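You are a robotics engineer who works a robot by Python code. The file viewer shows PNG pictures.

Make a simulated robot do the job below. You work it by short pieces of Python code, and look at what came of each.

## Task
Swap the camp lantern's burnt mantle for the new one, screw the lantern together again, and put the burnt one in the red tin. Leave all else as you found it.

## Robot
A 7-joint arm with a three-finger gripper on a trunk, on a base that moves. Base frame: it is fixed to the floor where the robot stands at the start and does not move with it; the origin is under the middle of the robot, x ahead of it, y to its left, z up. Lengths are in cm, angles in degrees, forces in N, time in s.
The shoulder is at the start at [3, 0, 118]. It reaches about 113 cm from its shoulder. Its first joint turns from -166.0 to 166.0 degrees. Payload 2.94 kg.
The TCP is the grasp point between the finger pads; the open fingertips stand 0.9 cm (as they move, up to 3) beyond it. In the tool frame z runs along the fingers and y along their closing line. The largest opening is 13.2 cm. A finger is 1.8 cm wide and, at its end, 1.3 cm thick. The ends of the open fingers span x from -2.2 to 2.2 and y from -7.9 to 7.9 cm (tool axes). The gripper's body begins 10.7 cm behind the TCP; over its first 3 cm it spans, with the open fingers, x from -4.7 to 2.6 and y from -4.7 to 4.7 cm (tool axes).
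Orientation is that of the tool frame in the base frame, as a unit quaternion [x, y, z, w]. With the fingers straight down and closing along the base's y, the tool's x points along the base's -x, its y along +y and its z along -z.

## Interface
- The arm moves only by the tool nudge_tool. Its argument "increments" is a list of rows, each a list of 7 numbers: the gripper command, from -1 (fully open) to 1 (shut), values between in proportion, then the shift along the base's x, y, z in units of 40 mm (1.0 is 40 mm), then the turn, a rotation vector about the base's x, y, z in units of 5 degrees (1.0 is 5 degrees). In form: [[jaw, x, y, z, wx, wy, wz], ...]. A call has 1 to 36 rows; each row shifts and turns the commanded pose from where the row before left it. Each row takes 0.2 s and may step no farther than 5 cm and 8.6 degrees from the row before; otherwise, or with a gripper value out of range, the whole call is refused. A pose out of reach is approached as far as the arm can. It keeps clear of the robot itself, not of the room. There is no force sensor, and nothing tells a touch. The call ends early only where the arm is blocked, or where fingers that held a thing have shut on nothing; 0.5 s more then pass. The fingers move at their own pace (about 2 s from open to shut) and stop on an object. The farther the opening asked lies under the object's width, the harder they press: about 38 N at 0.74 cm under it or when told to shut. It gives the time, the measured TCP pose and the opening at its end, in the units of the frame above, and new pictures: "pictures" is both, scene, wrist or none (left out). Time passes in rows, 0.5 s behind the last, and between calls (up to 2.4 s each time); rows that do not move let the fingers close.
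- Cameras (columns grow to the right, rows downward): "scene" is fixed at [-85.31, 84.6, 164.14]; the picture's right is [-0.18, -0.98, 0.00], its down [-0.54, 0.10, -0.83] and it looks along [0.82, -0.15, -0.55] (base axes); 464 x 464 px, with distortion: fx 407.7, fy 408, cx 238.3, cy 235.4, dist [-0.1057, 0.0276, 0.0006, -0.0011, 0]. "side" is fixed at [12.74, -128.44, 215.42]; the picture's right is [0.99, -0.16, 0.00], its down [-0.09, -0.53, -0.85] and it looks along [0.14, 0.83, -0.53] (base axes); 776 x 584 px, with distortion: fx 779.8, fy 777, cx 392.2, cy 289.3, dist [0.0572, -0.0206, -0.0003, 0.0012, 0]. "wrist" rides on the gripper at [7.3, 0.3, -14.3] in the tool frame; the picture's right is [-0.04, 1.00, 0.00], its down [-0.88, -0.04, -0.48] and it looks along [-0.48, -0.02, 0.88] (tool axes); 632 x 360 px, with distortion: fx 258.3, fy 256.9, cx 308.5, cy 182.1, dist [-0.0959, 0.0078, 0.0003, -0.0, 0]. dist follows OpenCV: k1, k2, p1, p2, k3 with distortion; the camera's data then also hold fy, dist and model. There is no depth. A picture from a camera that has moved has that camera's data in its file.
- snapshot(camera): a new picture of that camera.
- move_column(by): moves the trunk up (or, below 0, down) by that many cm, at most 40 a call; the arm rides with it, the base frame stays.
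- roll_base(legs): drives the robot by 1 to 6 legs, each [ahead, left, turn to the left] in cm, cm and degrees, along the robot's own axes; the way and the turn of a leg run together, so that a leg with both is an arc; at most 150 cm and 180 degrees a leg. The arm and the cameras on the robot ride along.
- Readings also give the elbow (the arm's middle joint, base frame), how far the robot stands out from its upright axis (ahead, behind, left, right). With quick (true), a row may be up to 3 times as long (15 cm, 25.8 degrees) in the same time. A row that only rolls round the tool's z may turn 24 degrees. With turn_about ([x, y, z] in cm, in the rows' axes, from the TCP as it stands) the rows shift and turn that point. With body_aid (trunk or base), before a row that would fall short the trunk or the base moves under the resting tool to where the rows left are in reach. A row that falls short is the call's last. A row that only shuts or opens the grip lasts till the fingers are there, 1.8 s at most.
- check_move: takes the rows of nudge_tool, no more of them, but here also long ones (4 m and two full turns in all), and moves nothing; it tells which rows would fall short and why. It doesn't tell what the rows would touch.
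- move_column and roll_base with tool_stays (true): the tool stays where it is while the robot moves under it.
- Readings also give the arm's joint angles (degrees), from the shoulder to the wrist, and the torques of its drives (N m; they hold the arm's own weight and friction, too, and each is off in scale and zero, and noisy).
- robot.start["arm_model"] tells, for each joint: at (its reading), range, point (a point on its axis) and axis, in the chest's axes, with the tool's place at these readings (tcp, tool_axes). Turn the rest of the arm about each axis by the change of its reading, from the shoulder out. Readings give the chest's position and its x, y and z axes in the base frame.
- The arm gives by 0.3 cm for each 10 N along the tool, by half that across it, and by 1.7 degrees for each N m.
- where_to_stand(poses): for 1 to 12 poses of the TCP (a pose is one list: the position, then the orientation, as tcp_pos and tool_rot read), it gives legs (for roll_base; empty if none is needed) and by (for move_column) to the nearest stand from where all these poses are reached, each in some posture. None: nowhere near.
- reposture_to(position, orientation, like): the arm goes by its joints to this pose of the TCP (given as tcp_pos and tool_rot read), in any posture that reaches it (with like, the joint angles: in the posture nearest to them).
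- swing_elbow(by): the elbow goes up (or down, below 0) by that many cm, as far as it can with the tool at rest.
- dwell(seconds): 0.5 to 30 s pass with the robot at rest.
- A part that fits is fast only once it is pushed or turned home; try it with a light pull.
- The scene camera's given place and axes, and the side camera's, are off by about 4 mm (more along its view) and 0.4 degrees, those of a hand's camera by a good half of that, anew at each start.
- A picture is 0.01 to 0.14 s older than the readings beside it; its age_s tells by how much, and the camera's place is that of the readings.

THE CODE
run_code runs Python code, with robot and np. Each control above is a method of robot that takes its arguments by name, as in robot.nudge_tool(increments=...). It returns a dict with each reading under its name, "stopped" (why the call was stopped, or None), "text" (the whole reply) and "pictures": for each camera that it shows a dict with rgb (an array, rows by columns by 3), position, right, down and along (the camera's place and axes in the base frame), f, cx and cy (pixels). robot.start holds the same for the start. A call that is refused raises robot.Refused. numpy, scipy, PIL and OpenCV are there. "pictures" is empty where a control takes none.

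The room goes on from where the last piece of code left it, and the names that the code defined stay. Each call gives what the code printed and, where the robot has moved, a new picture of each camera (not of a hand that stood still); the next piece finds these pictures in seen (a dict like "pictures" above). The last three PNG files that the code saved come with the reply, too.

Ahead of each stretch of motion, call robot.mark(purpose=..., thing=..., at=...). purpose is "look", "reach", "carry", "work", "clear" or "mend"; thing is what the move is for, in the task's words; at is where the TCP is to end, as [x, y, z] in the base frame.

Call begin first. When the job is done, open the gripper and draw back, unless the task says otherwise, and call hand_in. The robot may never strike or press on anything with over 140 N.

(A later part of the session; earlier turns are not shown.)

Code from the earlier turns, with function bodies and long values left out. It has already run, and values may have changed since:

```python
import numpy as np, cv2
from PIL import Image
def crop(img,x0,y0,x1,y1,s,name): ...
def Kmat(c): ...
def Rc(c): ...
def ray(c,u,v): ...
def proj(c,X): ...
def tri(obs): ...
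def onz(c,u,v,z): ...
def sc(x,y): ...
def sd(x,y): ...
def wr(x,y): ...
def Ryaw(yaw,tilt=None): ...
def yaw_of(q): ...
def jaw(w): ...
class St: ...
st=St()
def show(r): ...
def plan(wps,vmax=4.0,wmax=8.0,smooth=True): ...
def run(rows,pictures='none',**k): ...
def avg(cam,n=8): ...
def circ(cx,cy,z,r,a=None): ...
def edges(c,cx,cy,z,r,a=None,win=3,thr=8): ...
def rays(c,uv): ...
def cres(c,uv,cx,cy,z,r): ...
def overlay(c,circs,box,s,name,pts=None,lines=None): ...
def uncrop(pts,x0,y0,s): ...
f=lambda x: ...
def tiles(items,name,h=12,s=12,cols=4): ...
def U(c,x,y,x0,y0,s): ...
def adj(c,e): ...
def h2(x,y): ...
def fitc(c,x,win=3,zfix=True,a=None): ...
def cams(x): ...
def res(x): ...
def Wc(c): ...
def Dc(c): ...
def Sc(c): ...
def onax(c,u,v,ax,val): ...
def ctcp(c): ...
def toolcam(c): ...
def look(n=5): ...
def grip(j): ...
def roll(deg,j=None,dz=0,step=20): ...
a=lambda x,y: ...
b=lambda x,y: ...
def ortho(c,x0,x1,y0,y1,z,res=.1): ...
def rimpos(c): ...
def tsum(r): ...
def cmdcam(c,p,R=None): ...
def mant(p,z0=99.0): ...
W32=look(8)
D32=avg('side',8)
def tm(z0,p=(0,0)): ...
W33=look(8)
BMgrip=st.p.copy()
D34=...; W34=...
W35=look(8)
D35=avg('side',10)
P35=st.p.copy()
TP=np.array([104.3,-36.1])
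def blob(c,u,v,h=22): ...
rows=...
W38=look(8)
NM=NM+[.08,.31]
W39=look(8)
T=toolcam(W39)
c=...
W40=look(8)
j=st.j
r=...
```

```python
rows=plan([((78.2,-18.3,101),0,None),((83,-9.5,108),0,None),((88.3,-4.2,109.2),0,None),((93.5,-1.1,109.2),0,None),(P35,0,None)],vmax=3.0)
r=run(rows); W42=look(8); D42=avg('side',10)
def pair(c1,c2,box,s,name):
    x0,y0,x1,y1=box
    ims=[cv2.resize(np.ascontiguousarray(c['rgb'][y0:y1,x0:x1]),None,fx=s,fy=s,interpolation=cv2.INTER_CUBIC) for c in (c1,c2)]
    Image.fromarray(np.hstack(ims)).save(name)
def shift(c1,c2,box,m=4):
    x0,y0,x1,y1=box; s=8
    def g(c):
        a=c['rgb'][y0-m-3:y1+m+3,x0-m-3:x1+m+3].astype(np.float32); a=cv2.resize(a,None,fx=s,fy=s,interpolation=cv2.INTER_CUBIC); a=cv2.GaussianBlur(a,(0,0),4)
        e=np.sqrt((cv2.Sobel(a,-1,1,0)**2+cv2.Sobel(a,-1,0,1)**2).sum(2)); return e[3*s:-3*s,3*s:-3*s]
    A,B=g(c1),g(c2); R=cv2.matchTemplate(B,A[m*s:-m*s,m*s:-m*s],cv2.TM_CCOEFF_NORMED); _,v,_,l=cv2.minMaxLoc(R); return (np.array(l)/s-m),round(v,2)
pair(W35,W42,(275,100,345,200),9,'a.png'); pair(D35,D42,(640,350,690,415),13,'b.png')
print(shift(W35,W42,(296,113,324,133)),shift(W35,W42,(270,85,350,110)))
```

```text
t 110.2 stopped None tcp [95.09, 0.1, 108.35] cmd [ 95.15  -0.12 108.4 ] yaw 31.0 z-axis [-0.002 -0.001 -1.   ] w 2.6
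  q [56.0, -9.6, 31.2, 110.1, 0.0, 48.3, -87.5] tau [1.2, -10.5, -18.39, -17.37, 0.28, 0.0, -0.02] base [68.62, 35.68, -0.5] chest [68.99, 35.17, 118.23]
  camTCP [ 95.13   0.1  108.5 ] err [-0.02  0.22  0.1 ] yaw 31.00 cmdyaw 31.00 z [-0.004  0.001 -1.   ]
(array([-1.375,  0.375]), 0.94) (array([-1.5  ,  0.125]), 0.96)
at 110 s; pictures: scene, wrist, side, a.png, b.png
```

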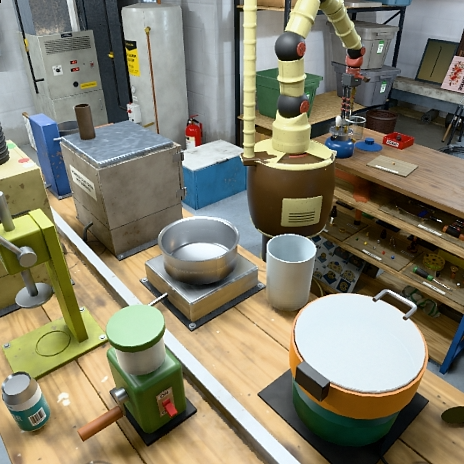

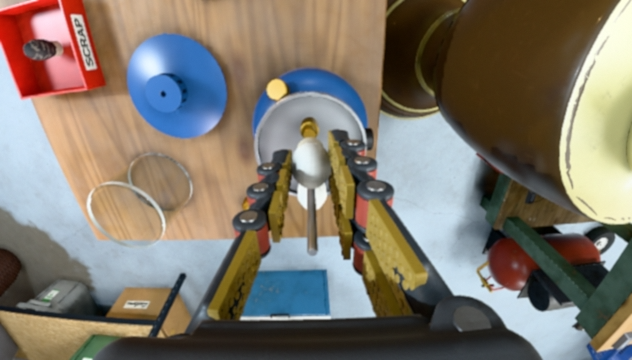

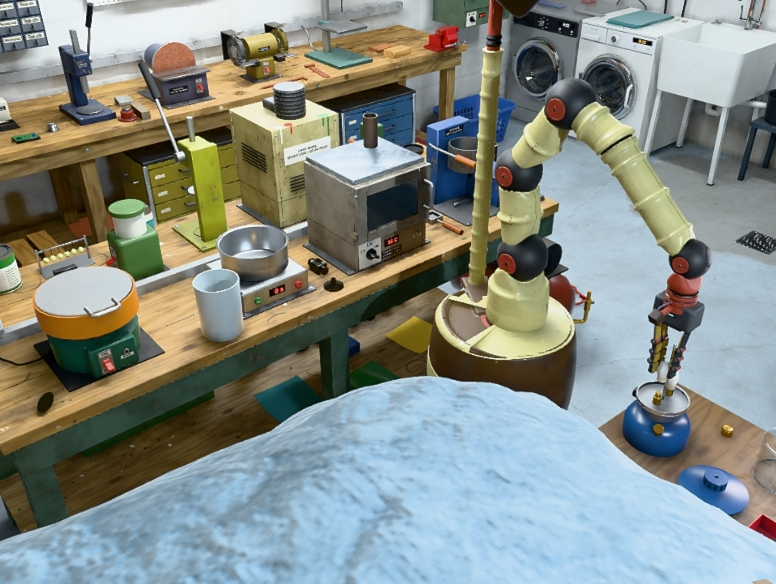

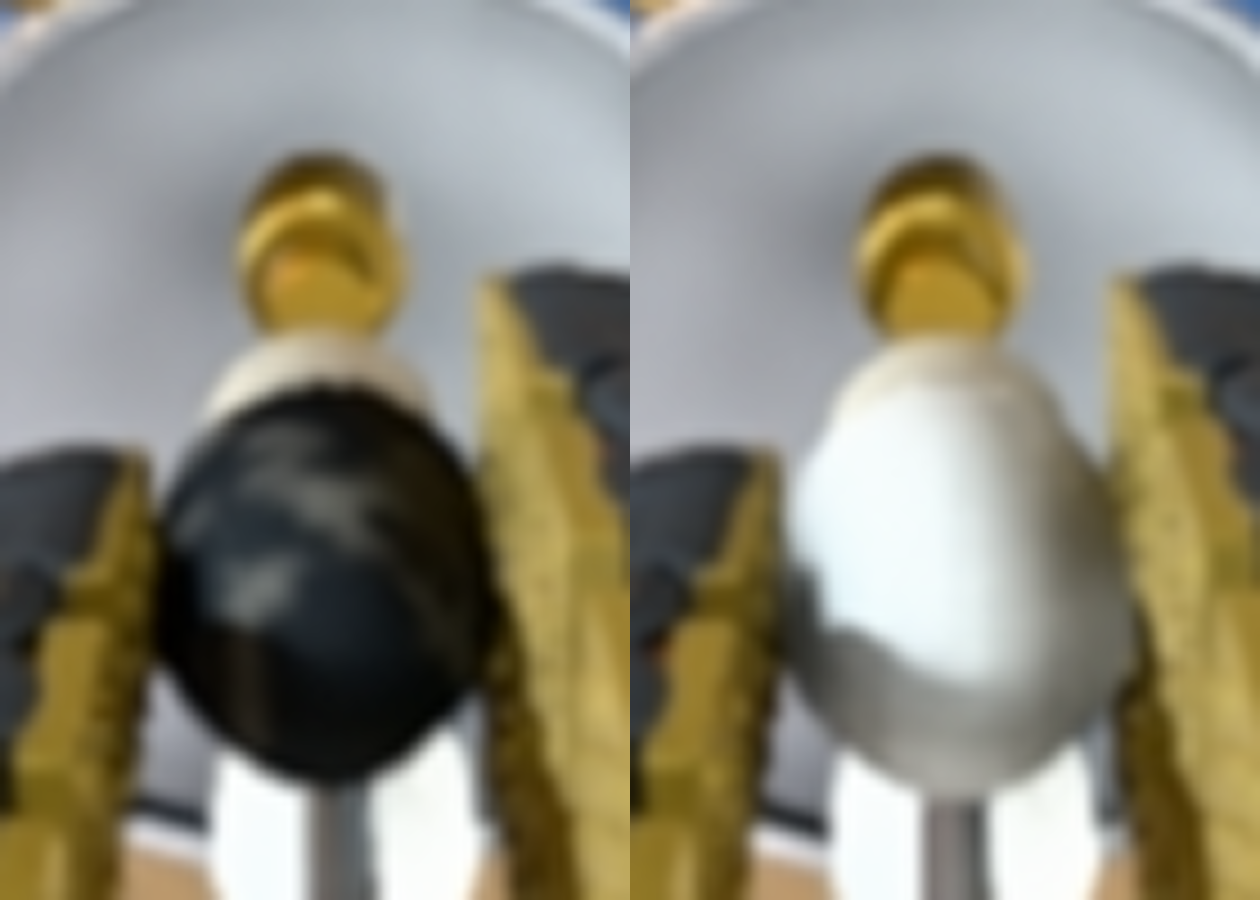

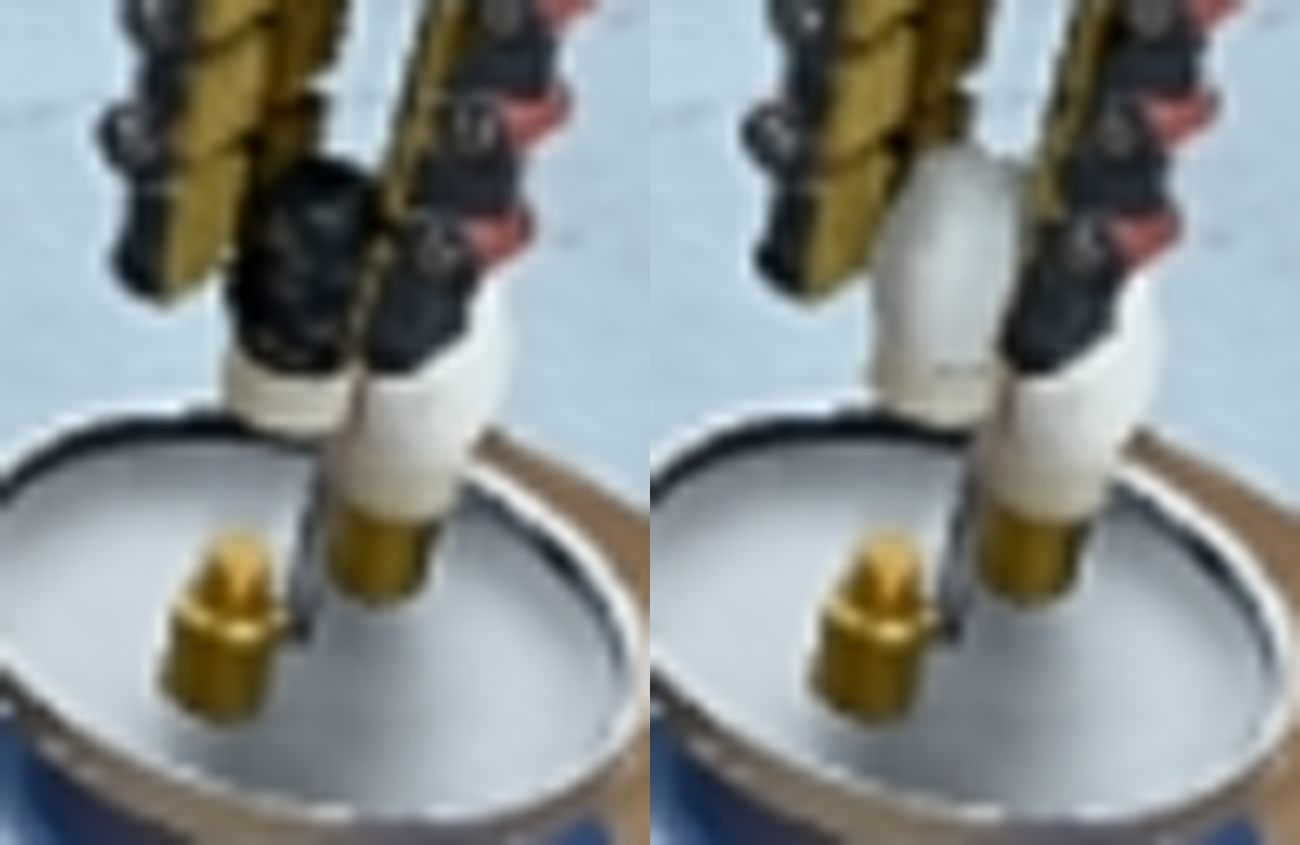

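```python
tgt=P35[:2]+[.05,-.09]
r=run(plan([((*tgt,105.4),0,None)],vmax=1.5)); W43=look(8); D43=avg('side',10)
T=toolcam(W43); overlay(T,tm(5.0,(0.05,.05))+[(0.05,0.05,8.6,.85)],(275,105,345,205),10,'a.png'); overlay(toolcam(W34),tm(5.0,(0.05,.05))+[(0.05,0.05,7.6,.85)],(275,105,345,205),10,'c.png'); pair(D34,D43,(640,350,690,415),13,'b.png')
print(shift(W34,W43,(298,122,324,134)),shift(W34,W43,(270,95,350,120),m=5))
```

```text
t 111.6 stopped None tcp [95.06, -0.07, 105.28] cmd [ 95.2   -0.21 105.4 ] yaw 31.1 z-axis [-0.001  0.004 -1.   ] w 2.6
  q [56.1, -7.8, 33.3, 110.3, 0.0, 44.2, -87.8] tau [1.73, -10.98, -18.32, -16.46, 0.16, -0.18, -0.01] base [68.62, 35.68, -0.5] chest [69.02, 35.17, 118.23]
  camTCP [ 95.25  -0.11 105.2 ] err [ 0.05  0.1  -0.2 ] yaw 31.00 cmdyaw 31.00 z [-0.002  0.001 -1.   ]
(array([ 0.75 , -2.875]), 0.96) (array([ 1.375, -1.625]), 0.93)
at 112 s; pictures: scene, wrist, side, a.png, c.png, b.png
```

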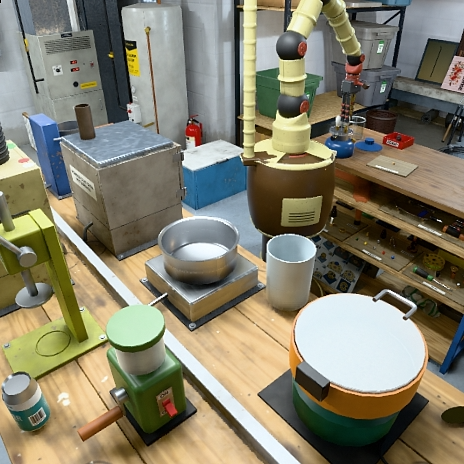

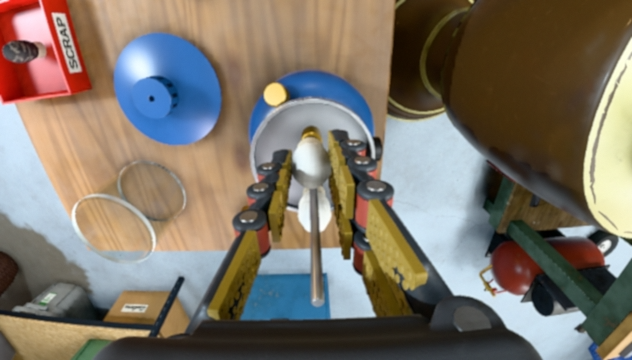

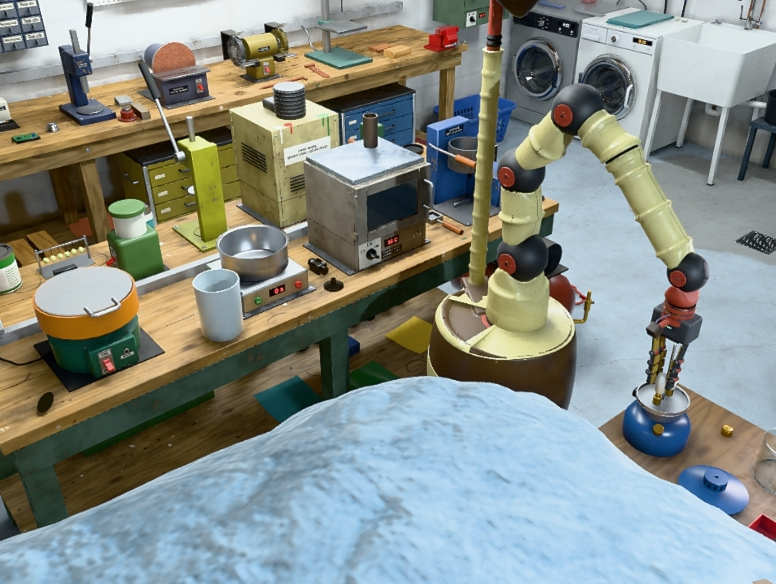

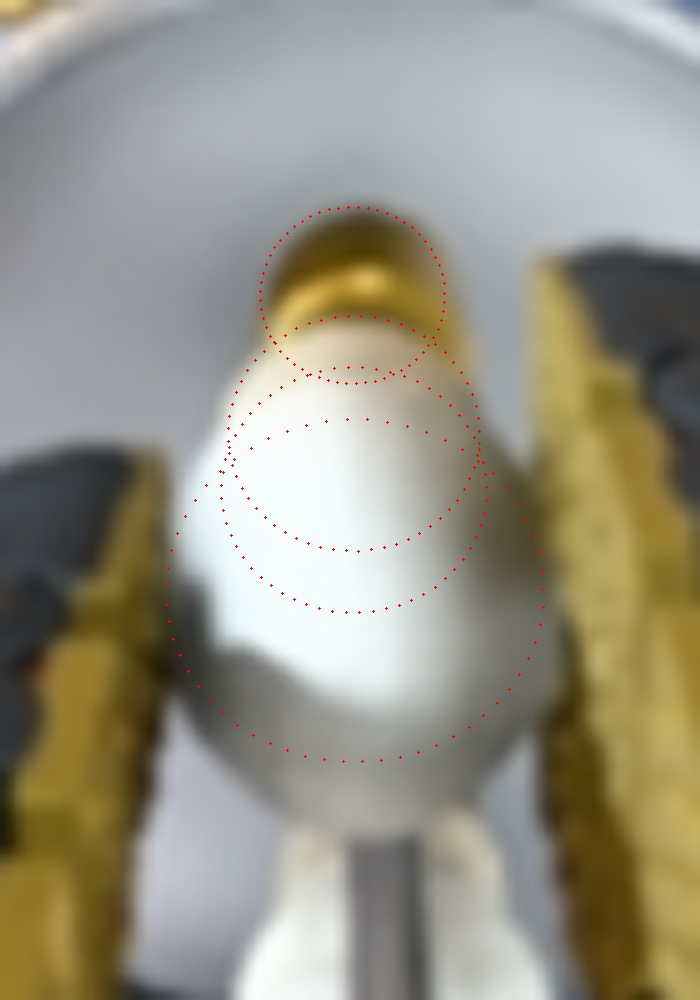

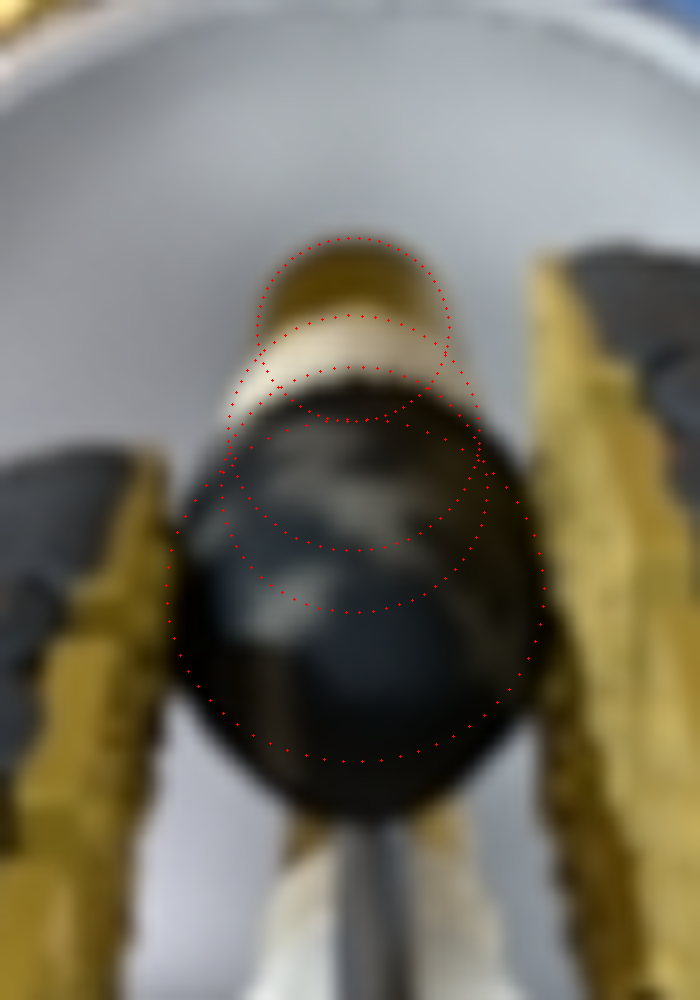

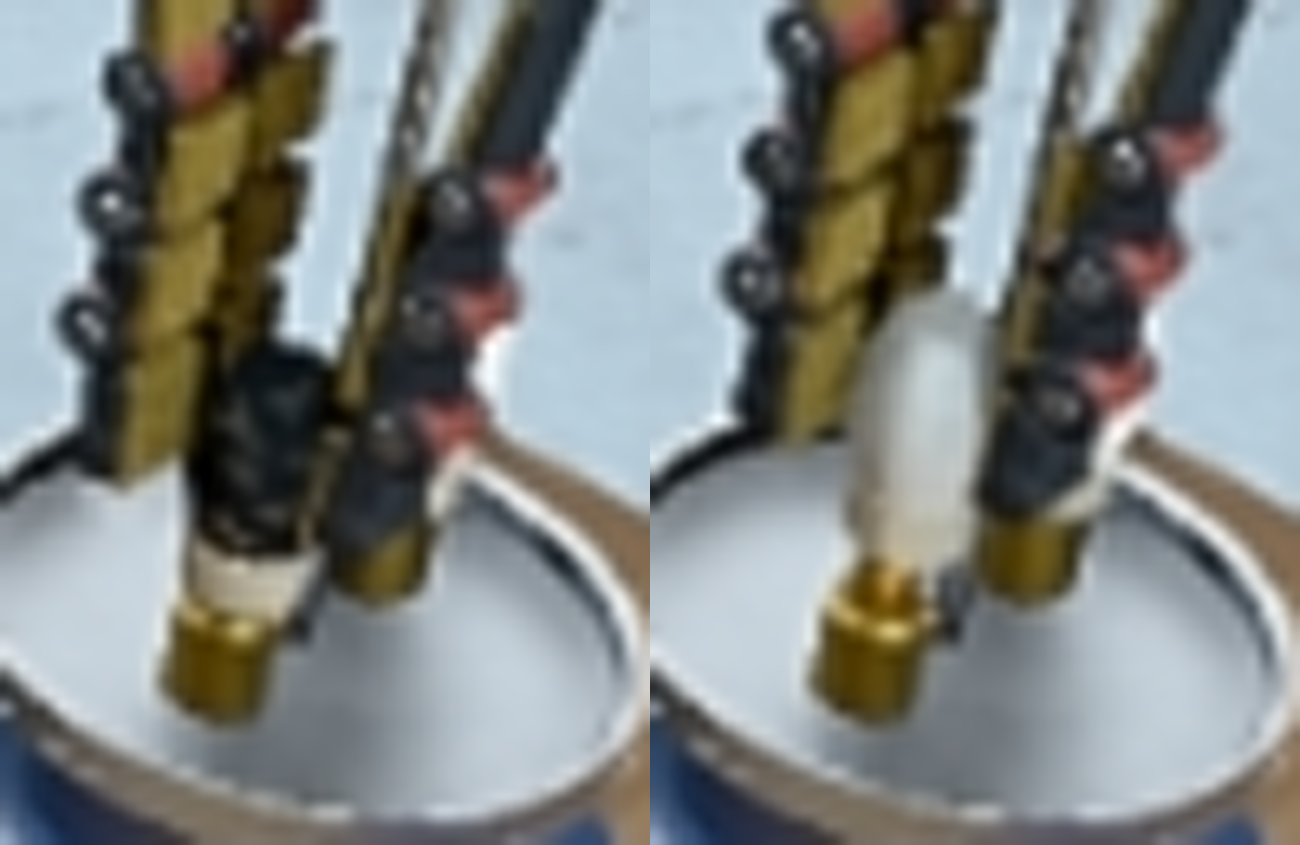

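```python
robot.mark(purpose='work',thing="new mantle",at=[95.12,-.19,103.85])
t0=tsum(r)
r=run([[j,-.08/4,.02/4,-.2/4,0,0,0]]+[[j,0,0,-d/4,0,0,0] for d in (.35,.35,.3,.2)]); print(tsum(r)-t0)
for i in range(3):
    if tsum(r)-t0>4.5: break
    r=run([[j,0,0,-.13/4,0,0,0]]); print(tsum(r)-t0)
W44=look(8); D44=avg('side',12)
pair(W33,W44,(275,100,345,200),9,'a.png'); pair(D32,D44,(640,365,680,415),16,'b.png')
```

```text
t 113.0 stopped None tcp [95.14, -0.05, 103.81] cmd [ 95.12  -0.19 104.  ] yaw 31.0 z-axis [-0.002  0.001 -1.   ] w 2.6
  q [56.2, -6.9, 34.2, 110.4, 0.1, 42.4, -87.9] tau [1.12, -11.54, -18.5, -16.55, 0.07, -0.46, 0.03] base [68.62, 35.68, -0.5] chest [69.0, 35.17, 118.23]
-0.8299999999999983
t 113.4 stopped None tcp [94.98, 0.0, 103.77] cmd [ 95.12  -0.19 103.87] yaw 31.1 z-axis [-0.004  0.001 -1.   ] w 2.6
  q [56.1, -6.9, 34.3, 110.4, 0.0, 42.3, -87.8] tau [1.1, -10.71, -18.39, -16.71, 0.23, -0.3, 0.04] base [68.62, 35.68, -0.5] chest [69.0, 35.17, 118.23]
-0.04999999999999716
t 113.9 stopped None tcp [95.0, -0.11, 103.57] cmd [ 95.12  -0.19 103.74] yaw 31.1 z-axis [-0.002  0.001 -1.   ] w 2.6
  q [56.3, -6.9, 34.4, 110.4, 0.2, 42.1, -88.1] tau [2.95, -10.94, -18.5, -16.72, -0.15, -0.25, -0.05] base [68.62, 35.68, -0.5] chest [69.04, 35.21, 118.24]
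-0.3999999999999915
t 114.2 stopped None tcp [95.0, -0.1, 103.57] cmd [ 95.12  -0.19 103.61] yaw 31.0 z-axis [-0.001  0.004 -1.   ] w 2.6
  q [56.3, -6.8, 34.4, 110.4, 0.2, 42.1, -88.1] tau [1.54, -9.55, -16.62, -15.4, 0.08, -0.62, -0.01] base [68.62, 35.68, -0.5] chest [69.02, 35.21, 118.24]
4.190000000000005
  camTCP [ 95.07  -0.04 103.82] err [-0.05  0.15  0.21] yaw 31.04 cmdyaw 31.00 z [-0.001  0.002 -1.   ]
at 114 s; pictures: scene, wrist, side, a.png, b.png
```

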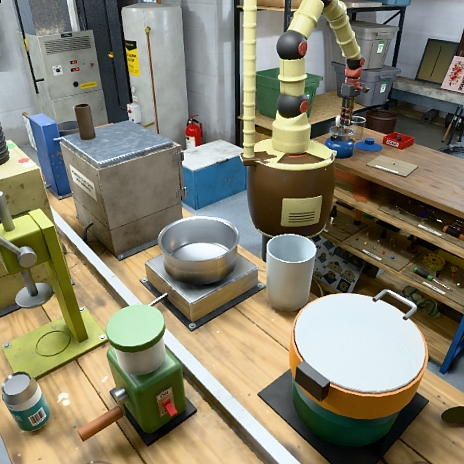

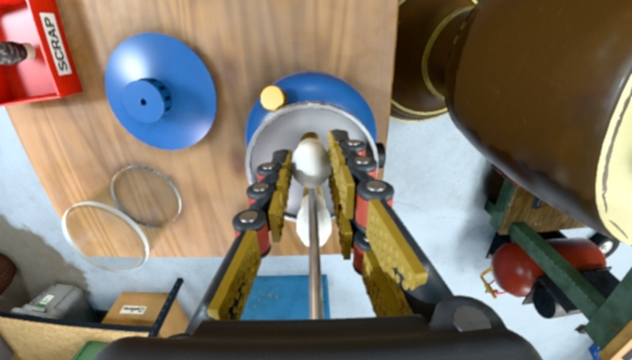

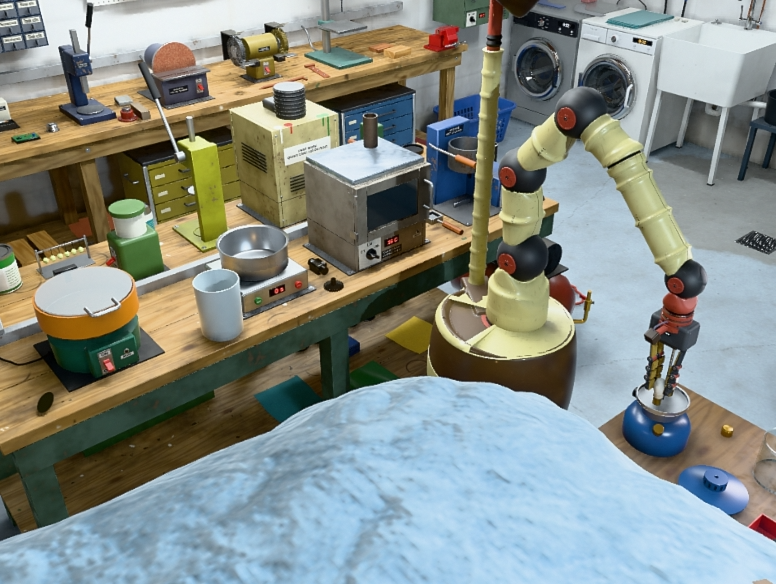

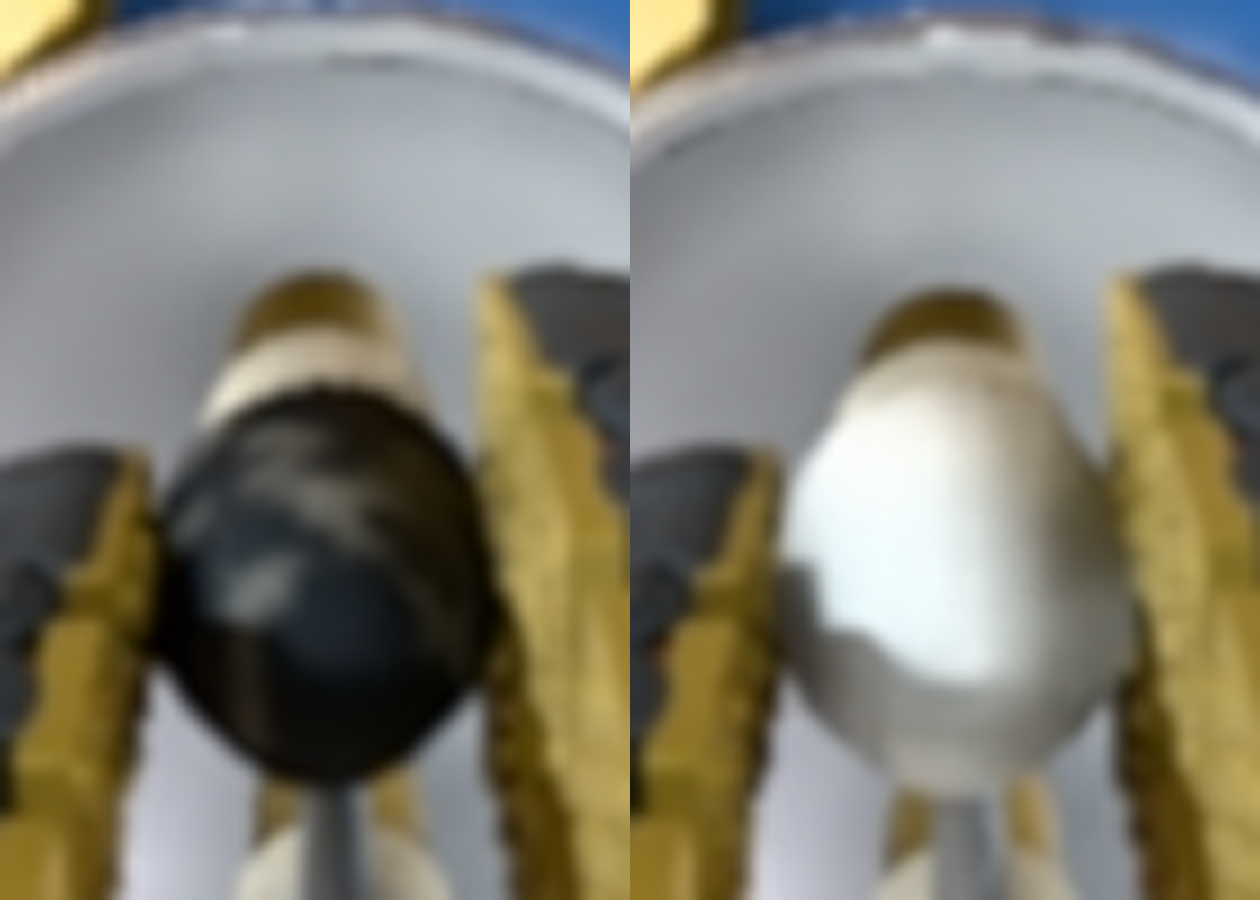

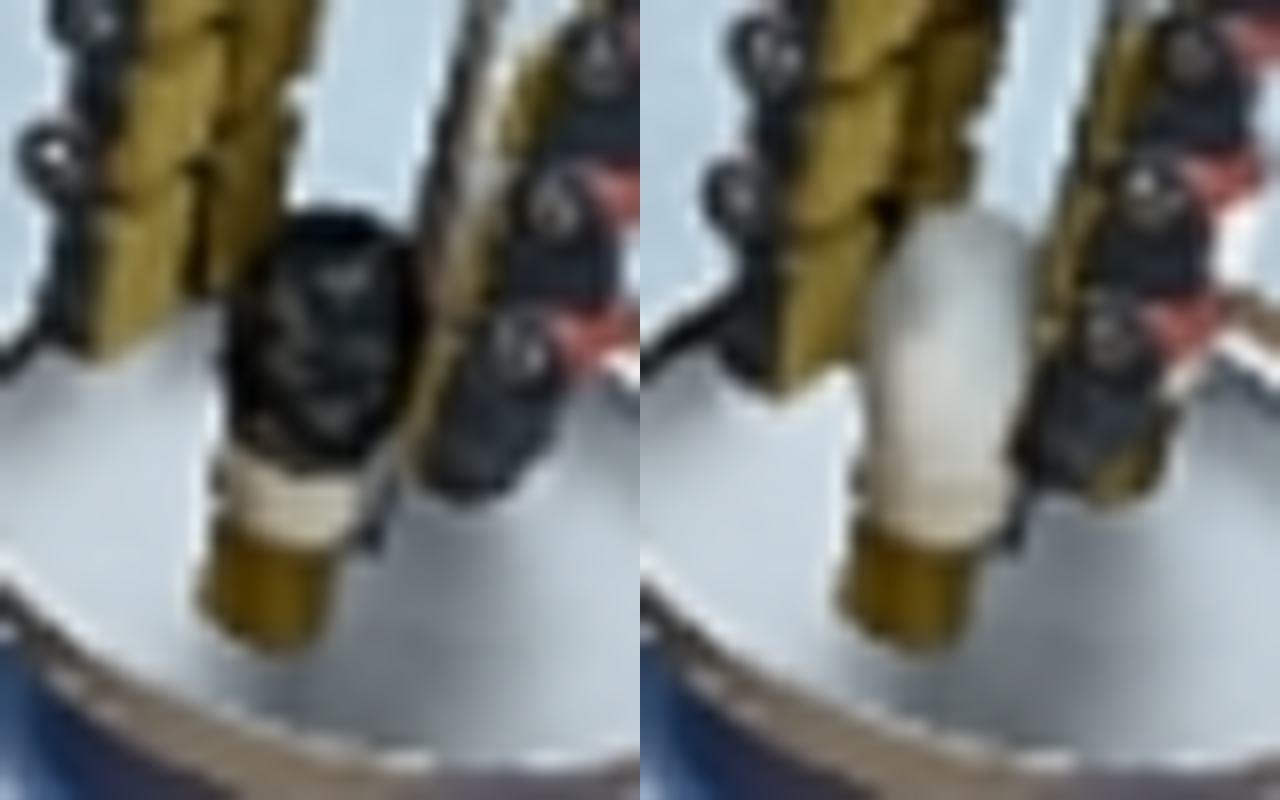

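```python
r=run([[j,0,0,-.1/4,0,0,0]]); print(tsum(r)-t0); Wa=look(8)
r=run([[j,0,0,.15/4,0,0,0],[j,0,0,.15/4,0,0,0]]); print(tsum(r)-t0); W45=look(8); D45=avg('side',12)
print(shift(W44,Wa,(298,122,324,135)),shift(W44,W45,(298,122,324,135)),shift(W44,W45,(292,150,330,192)),shift(D44,D45,(645,360,652,392),m=2))
pair(D44,D45,(640,365,680,415),16,'b.png')
```

```text
t 114.5 stopped None tcp [95.0, -0.11, 103.56] cmd [ 95.12  -0.19 103.51] yaw 31.0 z-axis [-0.002  0.001 -1.   ] w 2.6
  q [56.3, -6.8, 34.4, 110.4, 0.1, 42.0, -88.0] tau [3.67, -8.71, -15.54, -15.23, -0.72, -0.79, 0.0] base [68.62, 35.68, -0.5] chest [68.99, 35.21, 118.27]
6.280000000000001
  camTCP [ 95.08  -0.04 103.82] err [-0.04  0.15  0.31] yaw 31.04 cmdyaw 31.00 z [-0.001  0.002 -1.   ]
t 115.2 stopped None tcp [94.95, -0.09, 103.58] cmd [ 95.12  -0.19 103.81] yaw 31.0 z-axis [-0.001  0.004 -1.   ] w 2.6
  q [56.4, -7.0, 34.4, 110.6, 0.3, 42.1, -88.3] tau [2.3, -11.19, -18.26, -15.96, -0.38, -0.02, 0.01] base [68.62, 35.68, -0.5] chest [69.05, 35.09, 118.36]
0.3500000000000014
  camTCP [ 95.03  -0.03 103.84] err [-0.09  0.16  0.03] yaw 31.05 cmdyaw 31.00 z [ 0.     0.003 -1.   ]
(array([0., 0.]), 1.0) (array([-0.25,  0.  ]), 1.0) (array([0.   , 0.125]), 0.99) (array([-0.125,  0.125]), 0.99)
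at 115 s; pictures: scene, wrist, side, b.png
```

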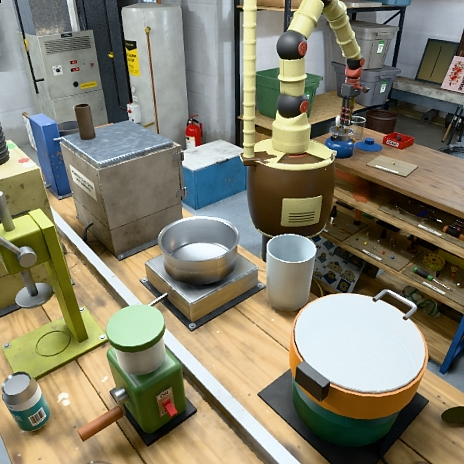

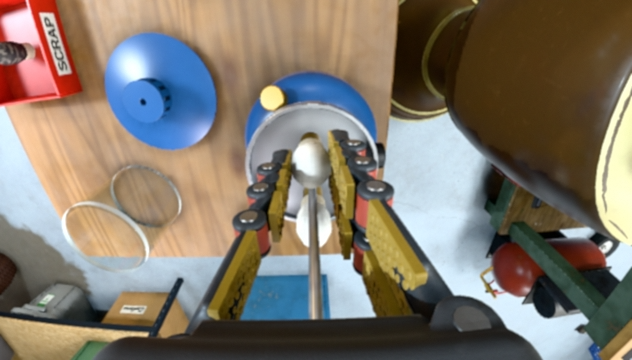

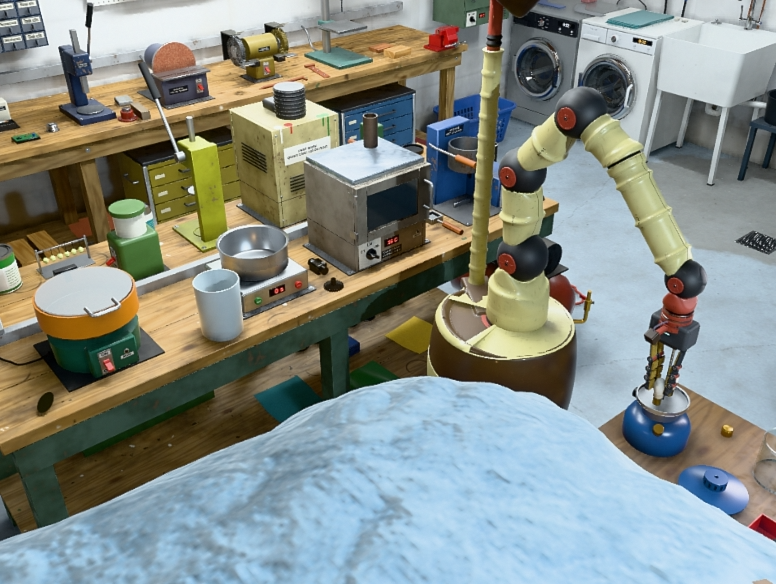

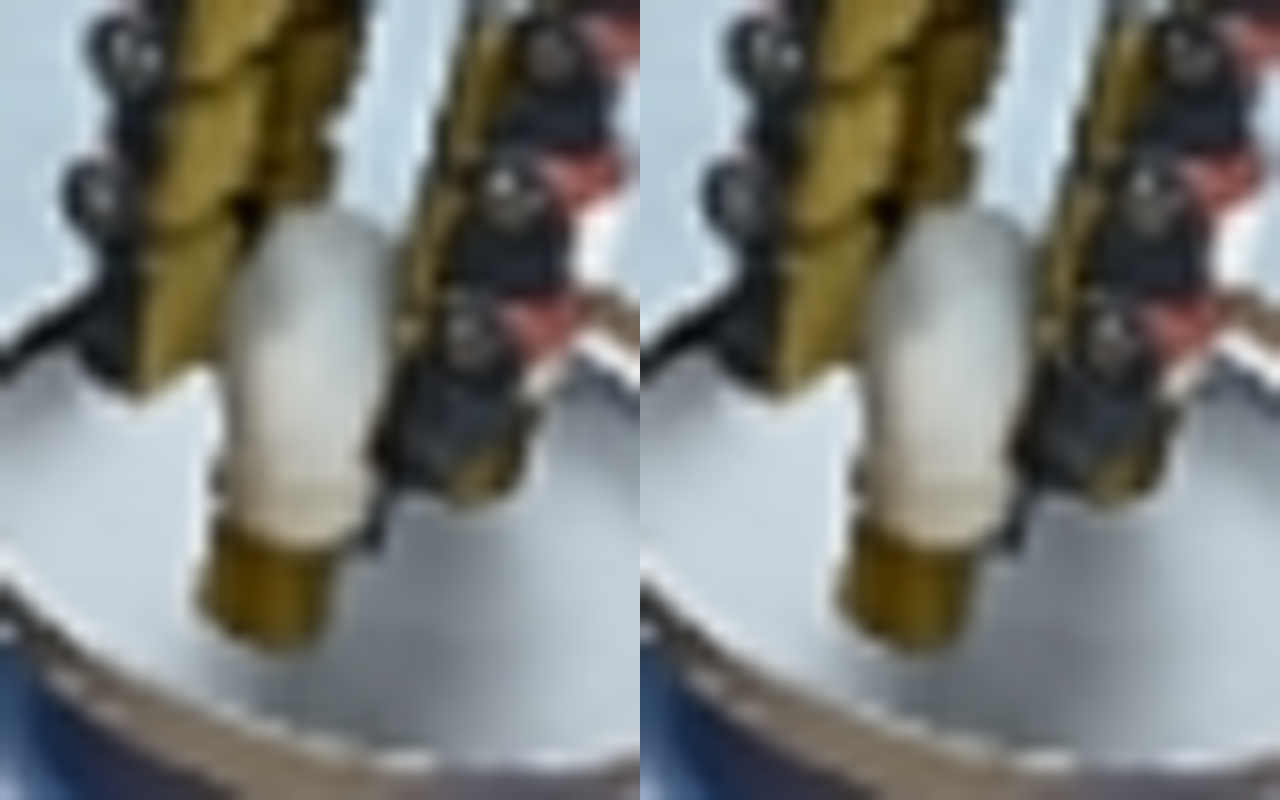

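```python
r=run([[j,0,0,.08/4,0,0,0]]); print(tsum(r)-t0); W46=look(8); D46=avg('side',12)
print(shift(W45,W46,(298,122,324,135)),shift(W45,W46,(292,150,330,192)),shift(D45,D46,(652,376,666,400),m=2))
pair(D45,D46,(640,365,680,415),16,'b.png')
```

```text
t 115.7 stopped None tcp [95.05, -0.08, 103.68] cmd [ 95.12  -0.19 103.89] yaw 31.1 z-axis [ 0.001  0.004 -1.   ] w 2.6
  q [56.4, -6.9, 34.3, 110.4, 0.3, 42.3, -88.2] tau [2.73, -11.46, -19.49, -17.97, -0.32, -0.41, 0.01] base [68.62, 35.68, -0.5] chest [69.03, 35.11, 118.36]
-3.1599999999999966
  camTCP [ 95.2   -0.16 103.84] err [ 0.08  0.03 -0.05] yaw 31.05 cmdyaw 31.00 z [-0.001  0.003 -1.   ]
(array([-0.25,  0.  ]), 0.99) (array([0., 0.]), 1.0) (array([ 0.  , -0.25]), 0.96)
at 116 s; pictures: scene, wrist, side, b.png
```

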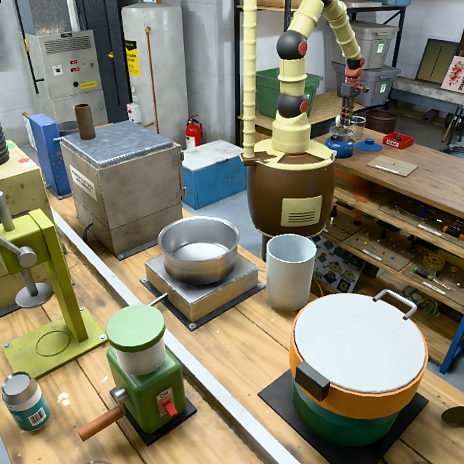

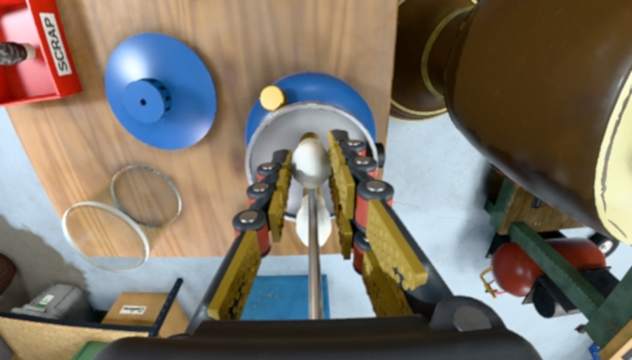

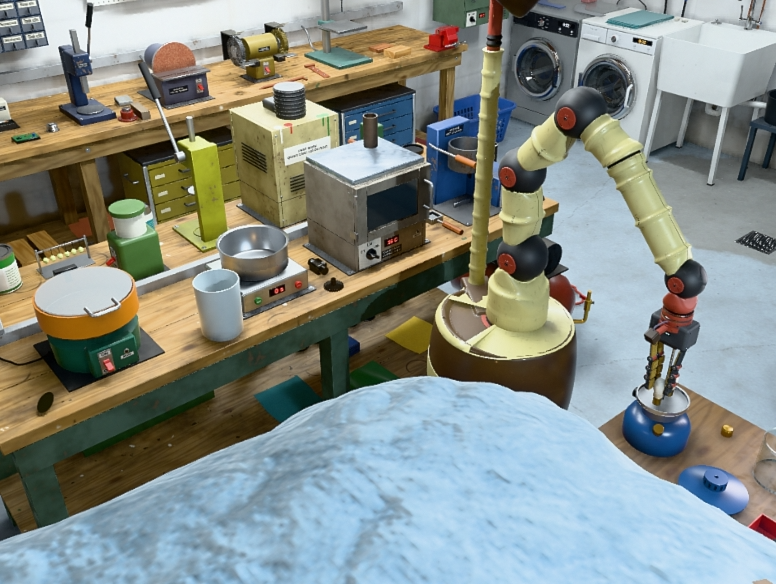

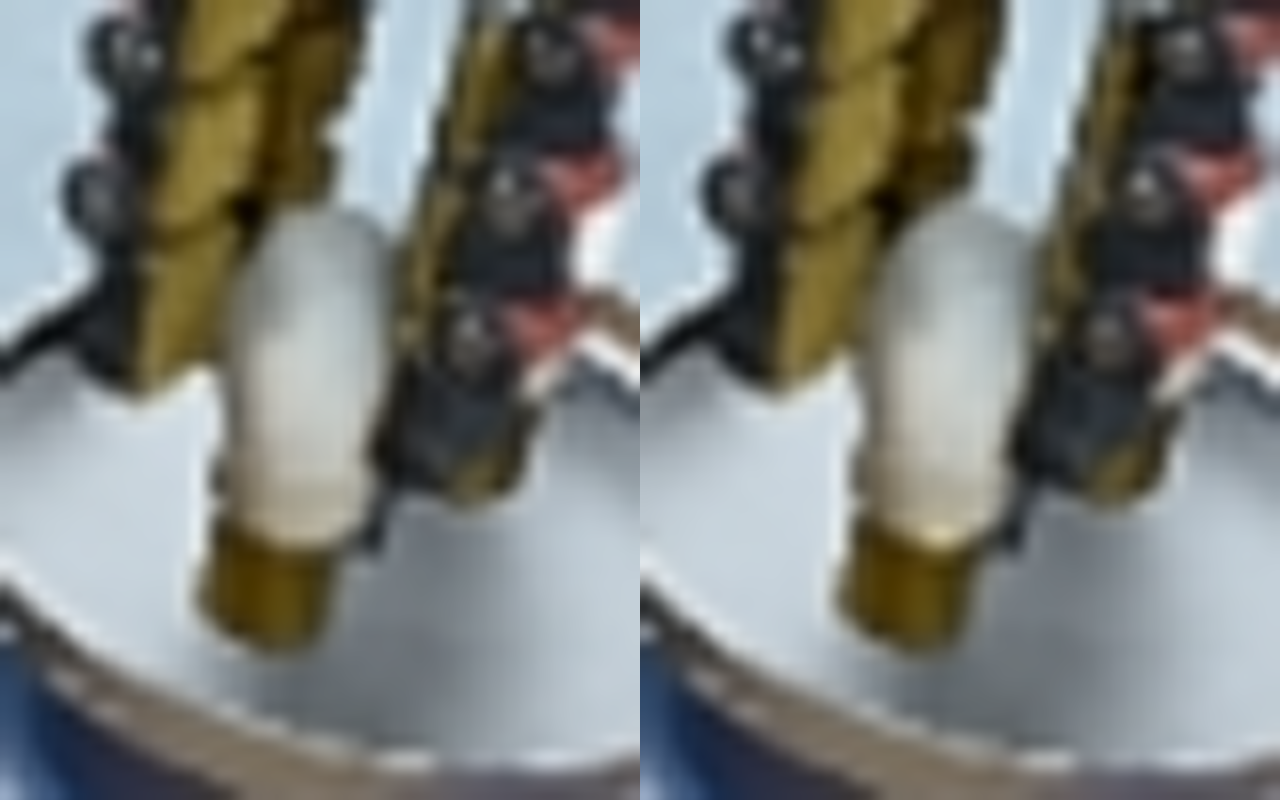

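```python
r=run([[j,0,0,.12/4,0,0,0]]); print(tsum(r)-t0); D47=avg('side',12); print(shift(D45,D47,(652,376,666,400),m=2))
if tsum(r)-t0>-5:
    r=run([[j,0,0,d/4,0,0,0] for d in (.4,.7,.5)]); t1=tsum(r); print(t1-t0); W47=look(8); D48=avg('side',12)
    print(shift(W43,W47,(298,120,324,133)))
    pair(D47,D48,(640,365,680,415),16,'b.png')
```

```text
t 116.2 stopped None tcp [94.99, -0.16, 103.8] cmd [ 95.12  -0.19 104.01] yaw 31.0 z-axis [-0.002  0.001 -1.   ] w 2.6
  q [56.3, -7.0, 34.2, 110.5, 0.2, 42.4, -88.1] tau [1.72, -11.48, -18.64, -16.25, -0.15, -0.16, 0.01] base [68.62, 35.68, -0.5] chest [69.02, 35.09, 118.37]
-0.6099999999999994
(array([ 0.125, -0.5  ]), 0.94)
t 117.3 stopped None tcp [95.11, 0.0, 105.43] cmd [ 95.12  -0.19 105.61] yaw 31.1 z-axis [-0.002  0.001 -1.   ] w 2.6
  q [56.1, -7.9, 33.1, 110.4, 0.0, 44.4, -87.8] tau [1.55, -10.46, -18.09, -16.91, 0.2, 0.01, -0.03] base [68.62, 35.68, -0.5] chest [69.01, 35.07, 118.36]
0.30000000000000426
  camTCP [ 95.2   -0.1  105.49] err [ 0.08  0.09 -0.12] yaw 30.97 cmdyaw 31.00 z [-0.003  0.002 -1.   ]
(array([-0.25, -0.5 ]), 0.97)
at 117 s; pictures: scene, wrist, side, b.png
```

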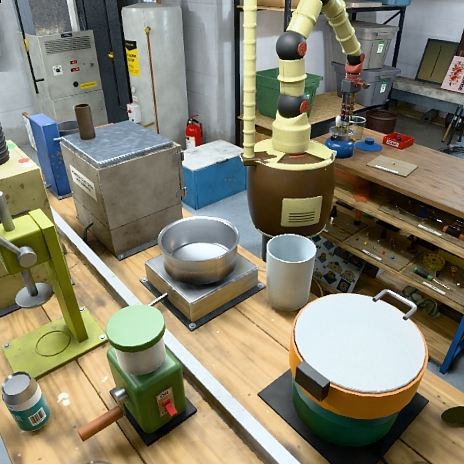

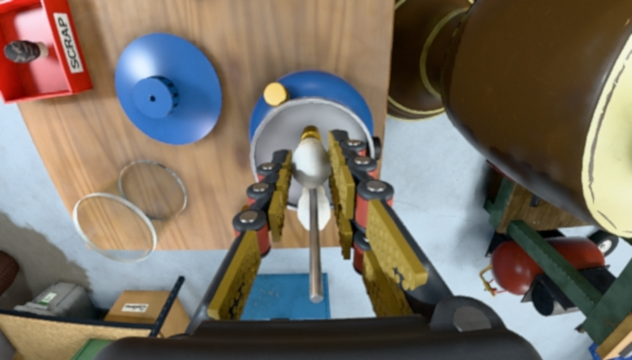

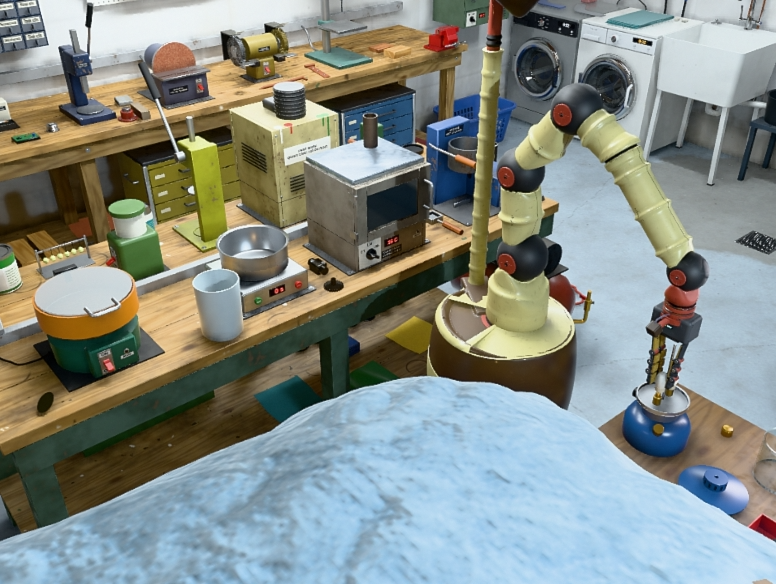

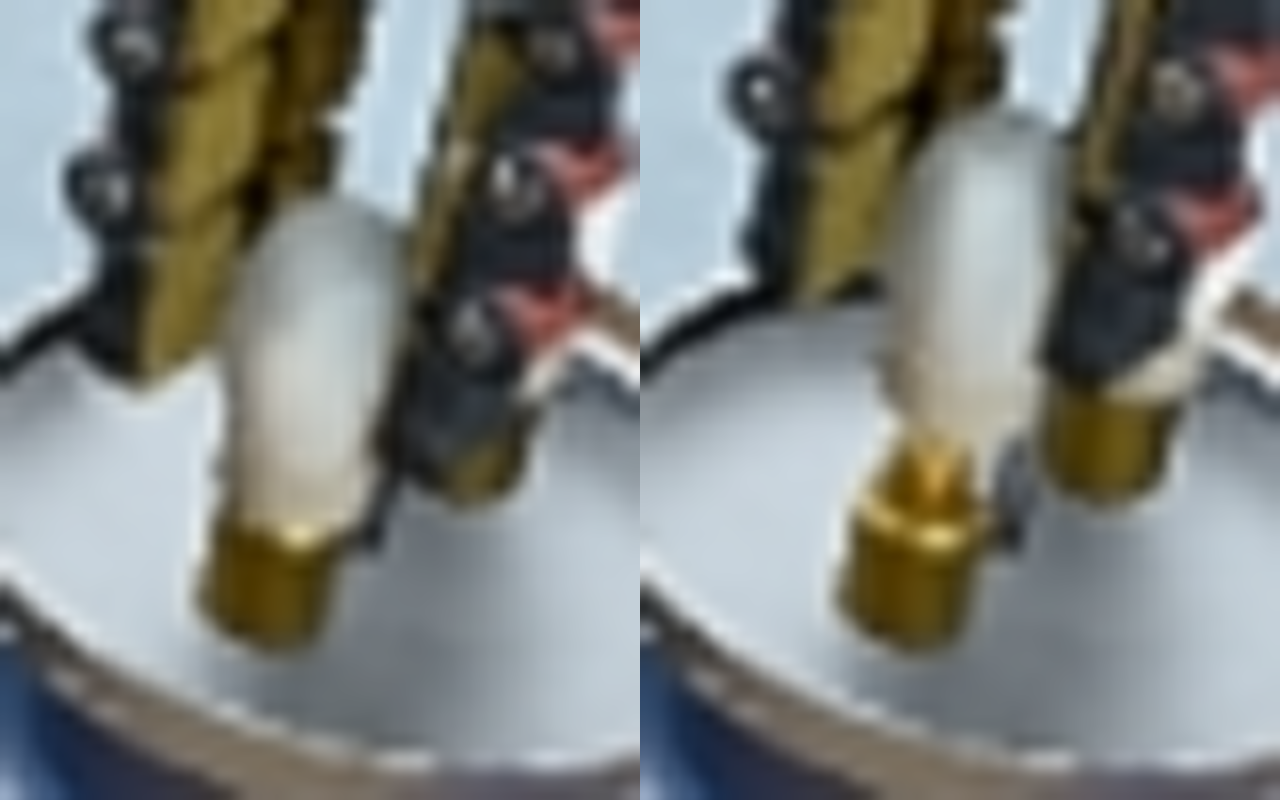

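```python
r=run([[j,0,0,-d/4,0,0,0] for d in (.4,.5,.5,.35,.2,.2)]); print(tsum(r)-t0); W48=look(8); D49=avg('side',12)
print(shift(W44,W48,(298,122,324,135)),shift(W44,W48,(292,150,330,192)),shift(D44,D49,(652,376,666,400),m=2))
if abs(shift(D44,D49,(652,376,666,400),m=2)[0][1])<.6:
    robot.mark(purpose='clear',thing="new mantle",at=[95.12,-.19,117])
    r=run([[j,0,0,.24/4,0,0,0]]+grip(jaw(4.6))); W49=look(8); D50=avg('side',12)
    pair(W32,W49,(275,100,345,200),9,'a.png'); pair(D32,D50,(640,365,680,415),16,'b.png')
```

```text
t 118.8 stopped None tcp [95.0, -0.13, 103.42] cmd [ 95.12  -0.19 103.46] yaw 31.1 z-axis [-0.001  0.002 -1.   ] w 2.6
  q [56.2, -6.7, 34.4, 110.3, 0.1, 42.0, -87.9] tau [1.91, -8.79, -15.78, -14.59, -0.09, -0.69, 0.0] base [68.62, 35.68, -0.5] chest [69.03, 35.24, 118.29]
6.6000000000000085
  camTCP [ 95.08  -0.07 103.65] err [-0.04  0.12  0.19] yaw 30.91 cmdyaw 31.00 z [-0.003  0.003 -1.   ]
(array([ 0.375, -0.25 ]), 0.99) (array([0.125, 0.25 ]), 0.97) (array([0.125, 0.125]), 0.96)
t 119.8 stopped None tcp [94.94, -0.15, 103.64] cmd [ 95.12  -0.19 103.7 ] yaw 31.1 z-axis [-0.001  0.004 -1.   ] w 4.56
  q [56.2, -6.8, 34.4, 110.4, 0.0, 42.0, -87.9] tau [1.34, -11.53, -18.41, -15.95, 0.08, -0.1, 0.03] base [68.62, 35.67, -0.5] chest [69.12, 35.06, 118.37]
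  camTCP [ 95.16  -0.15 103.67] err [ 0.04  0.04 -0.03] yaw 30.93 cmdyaw 31.00 z [-0.001  0.003 -1.   ]
at 120 s; pictures: scene, wrist, side, a.png, b.png
```

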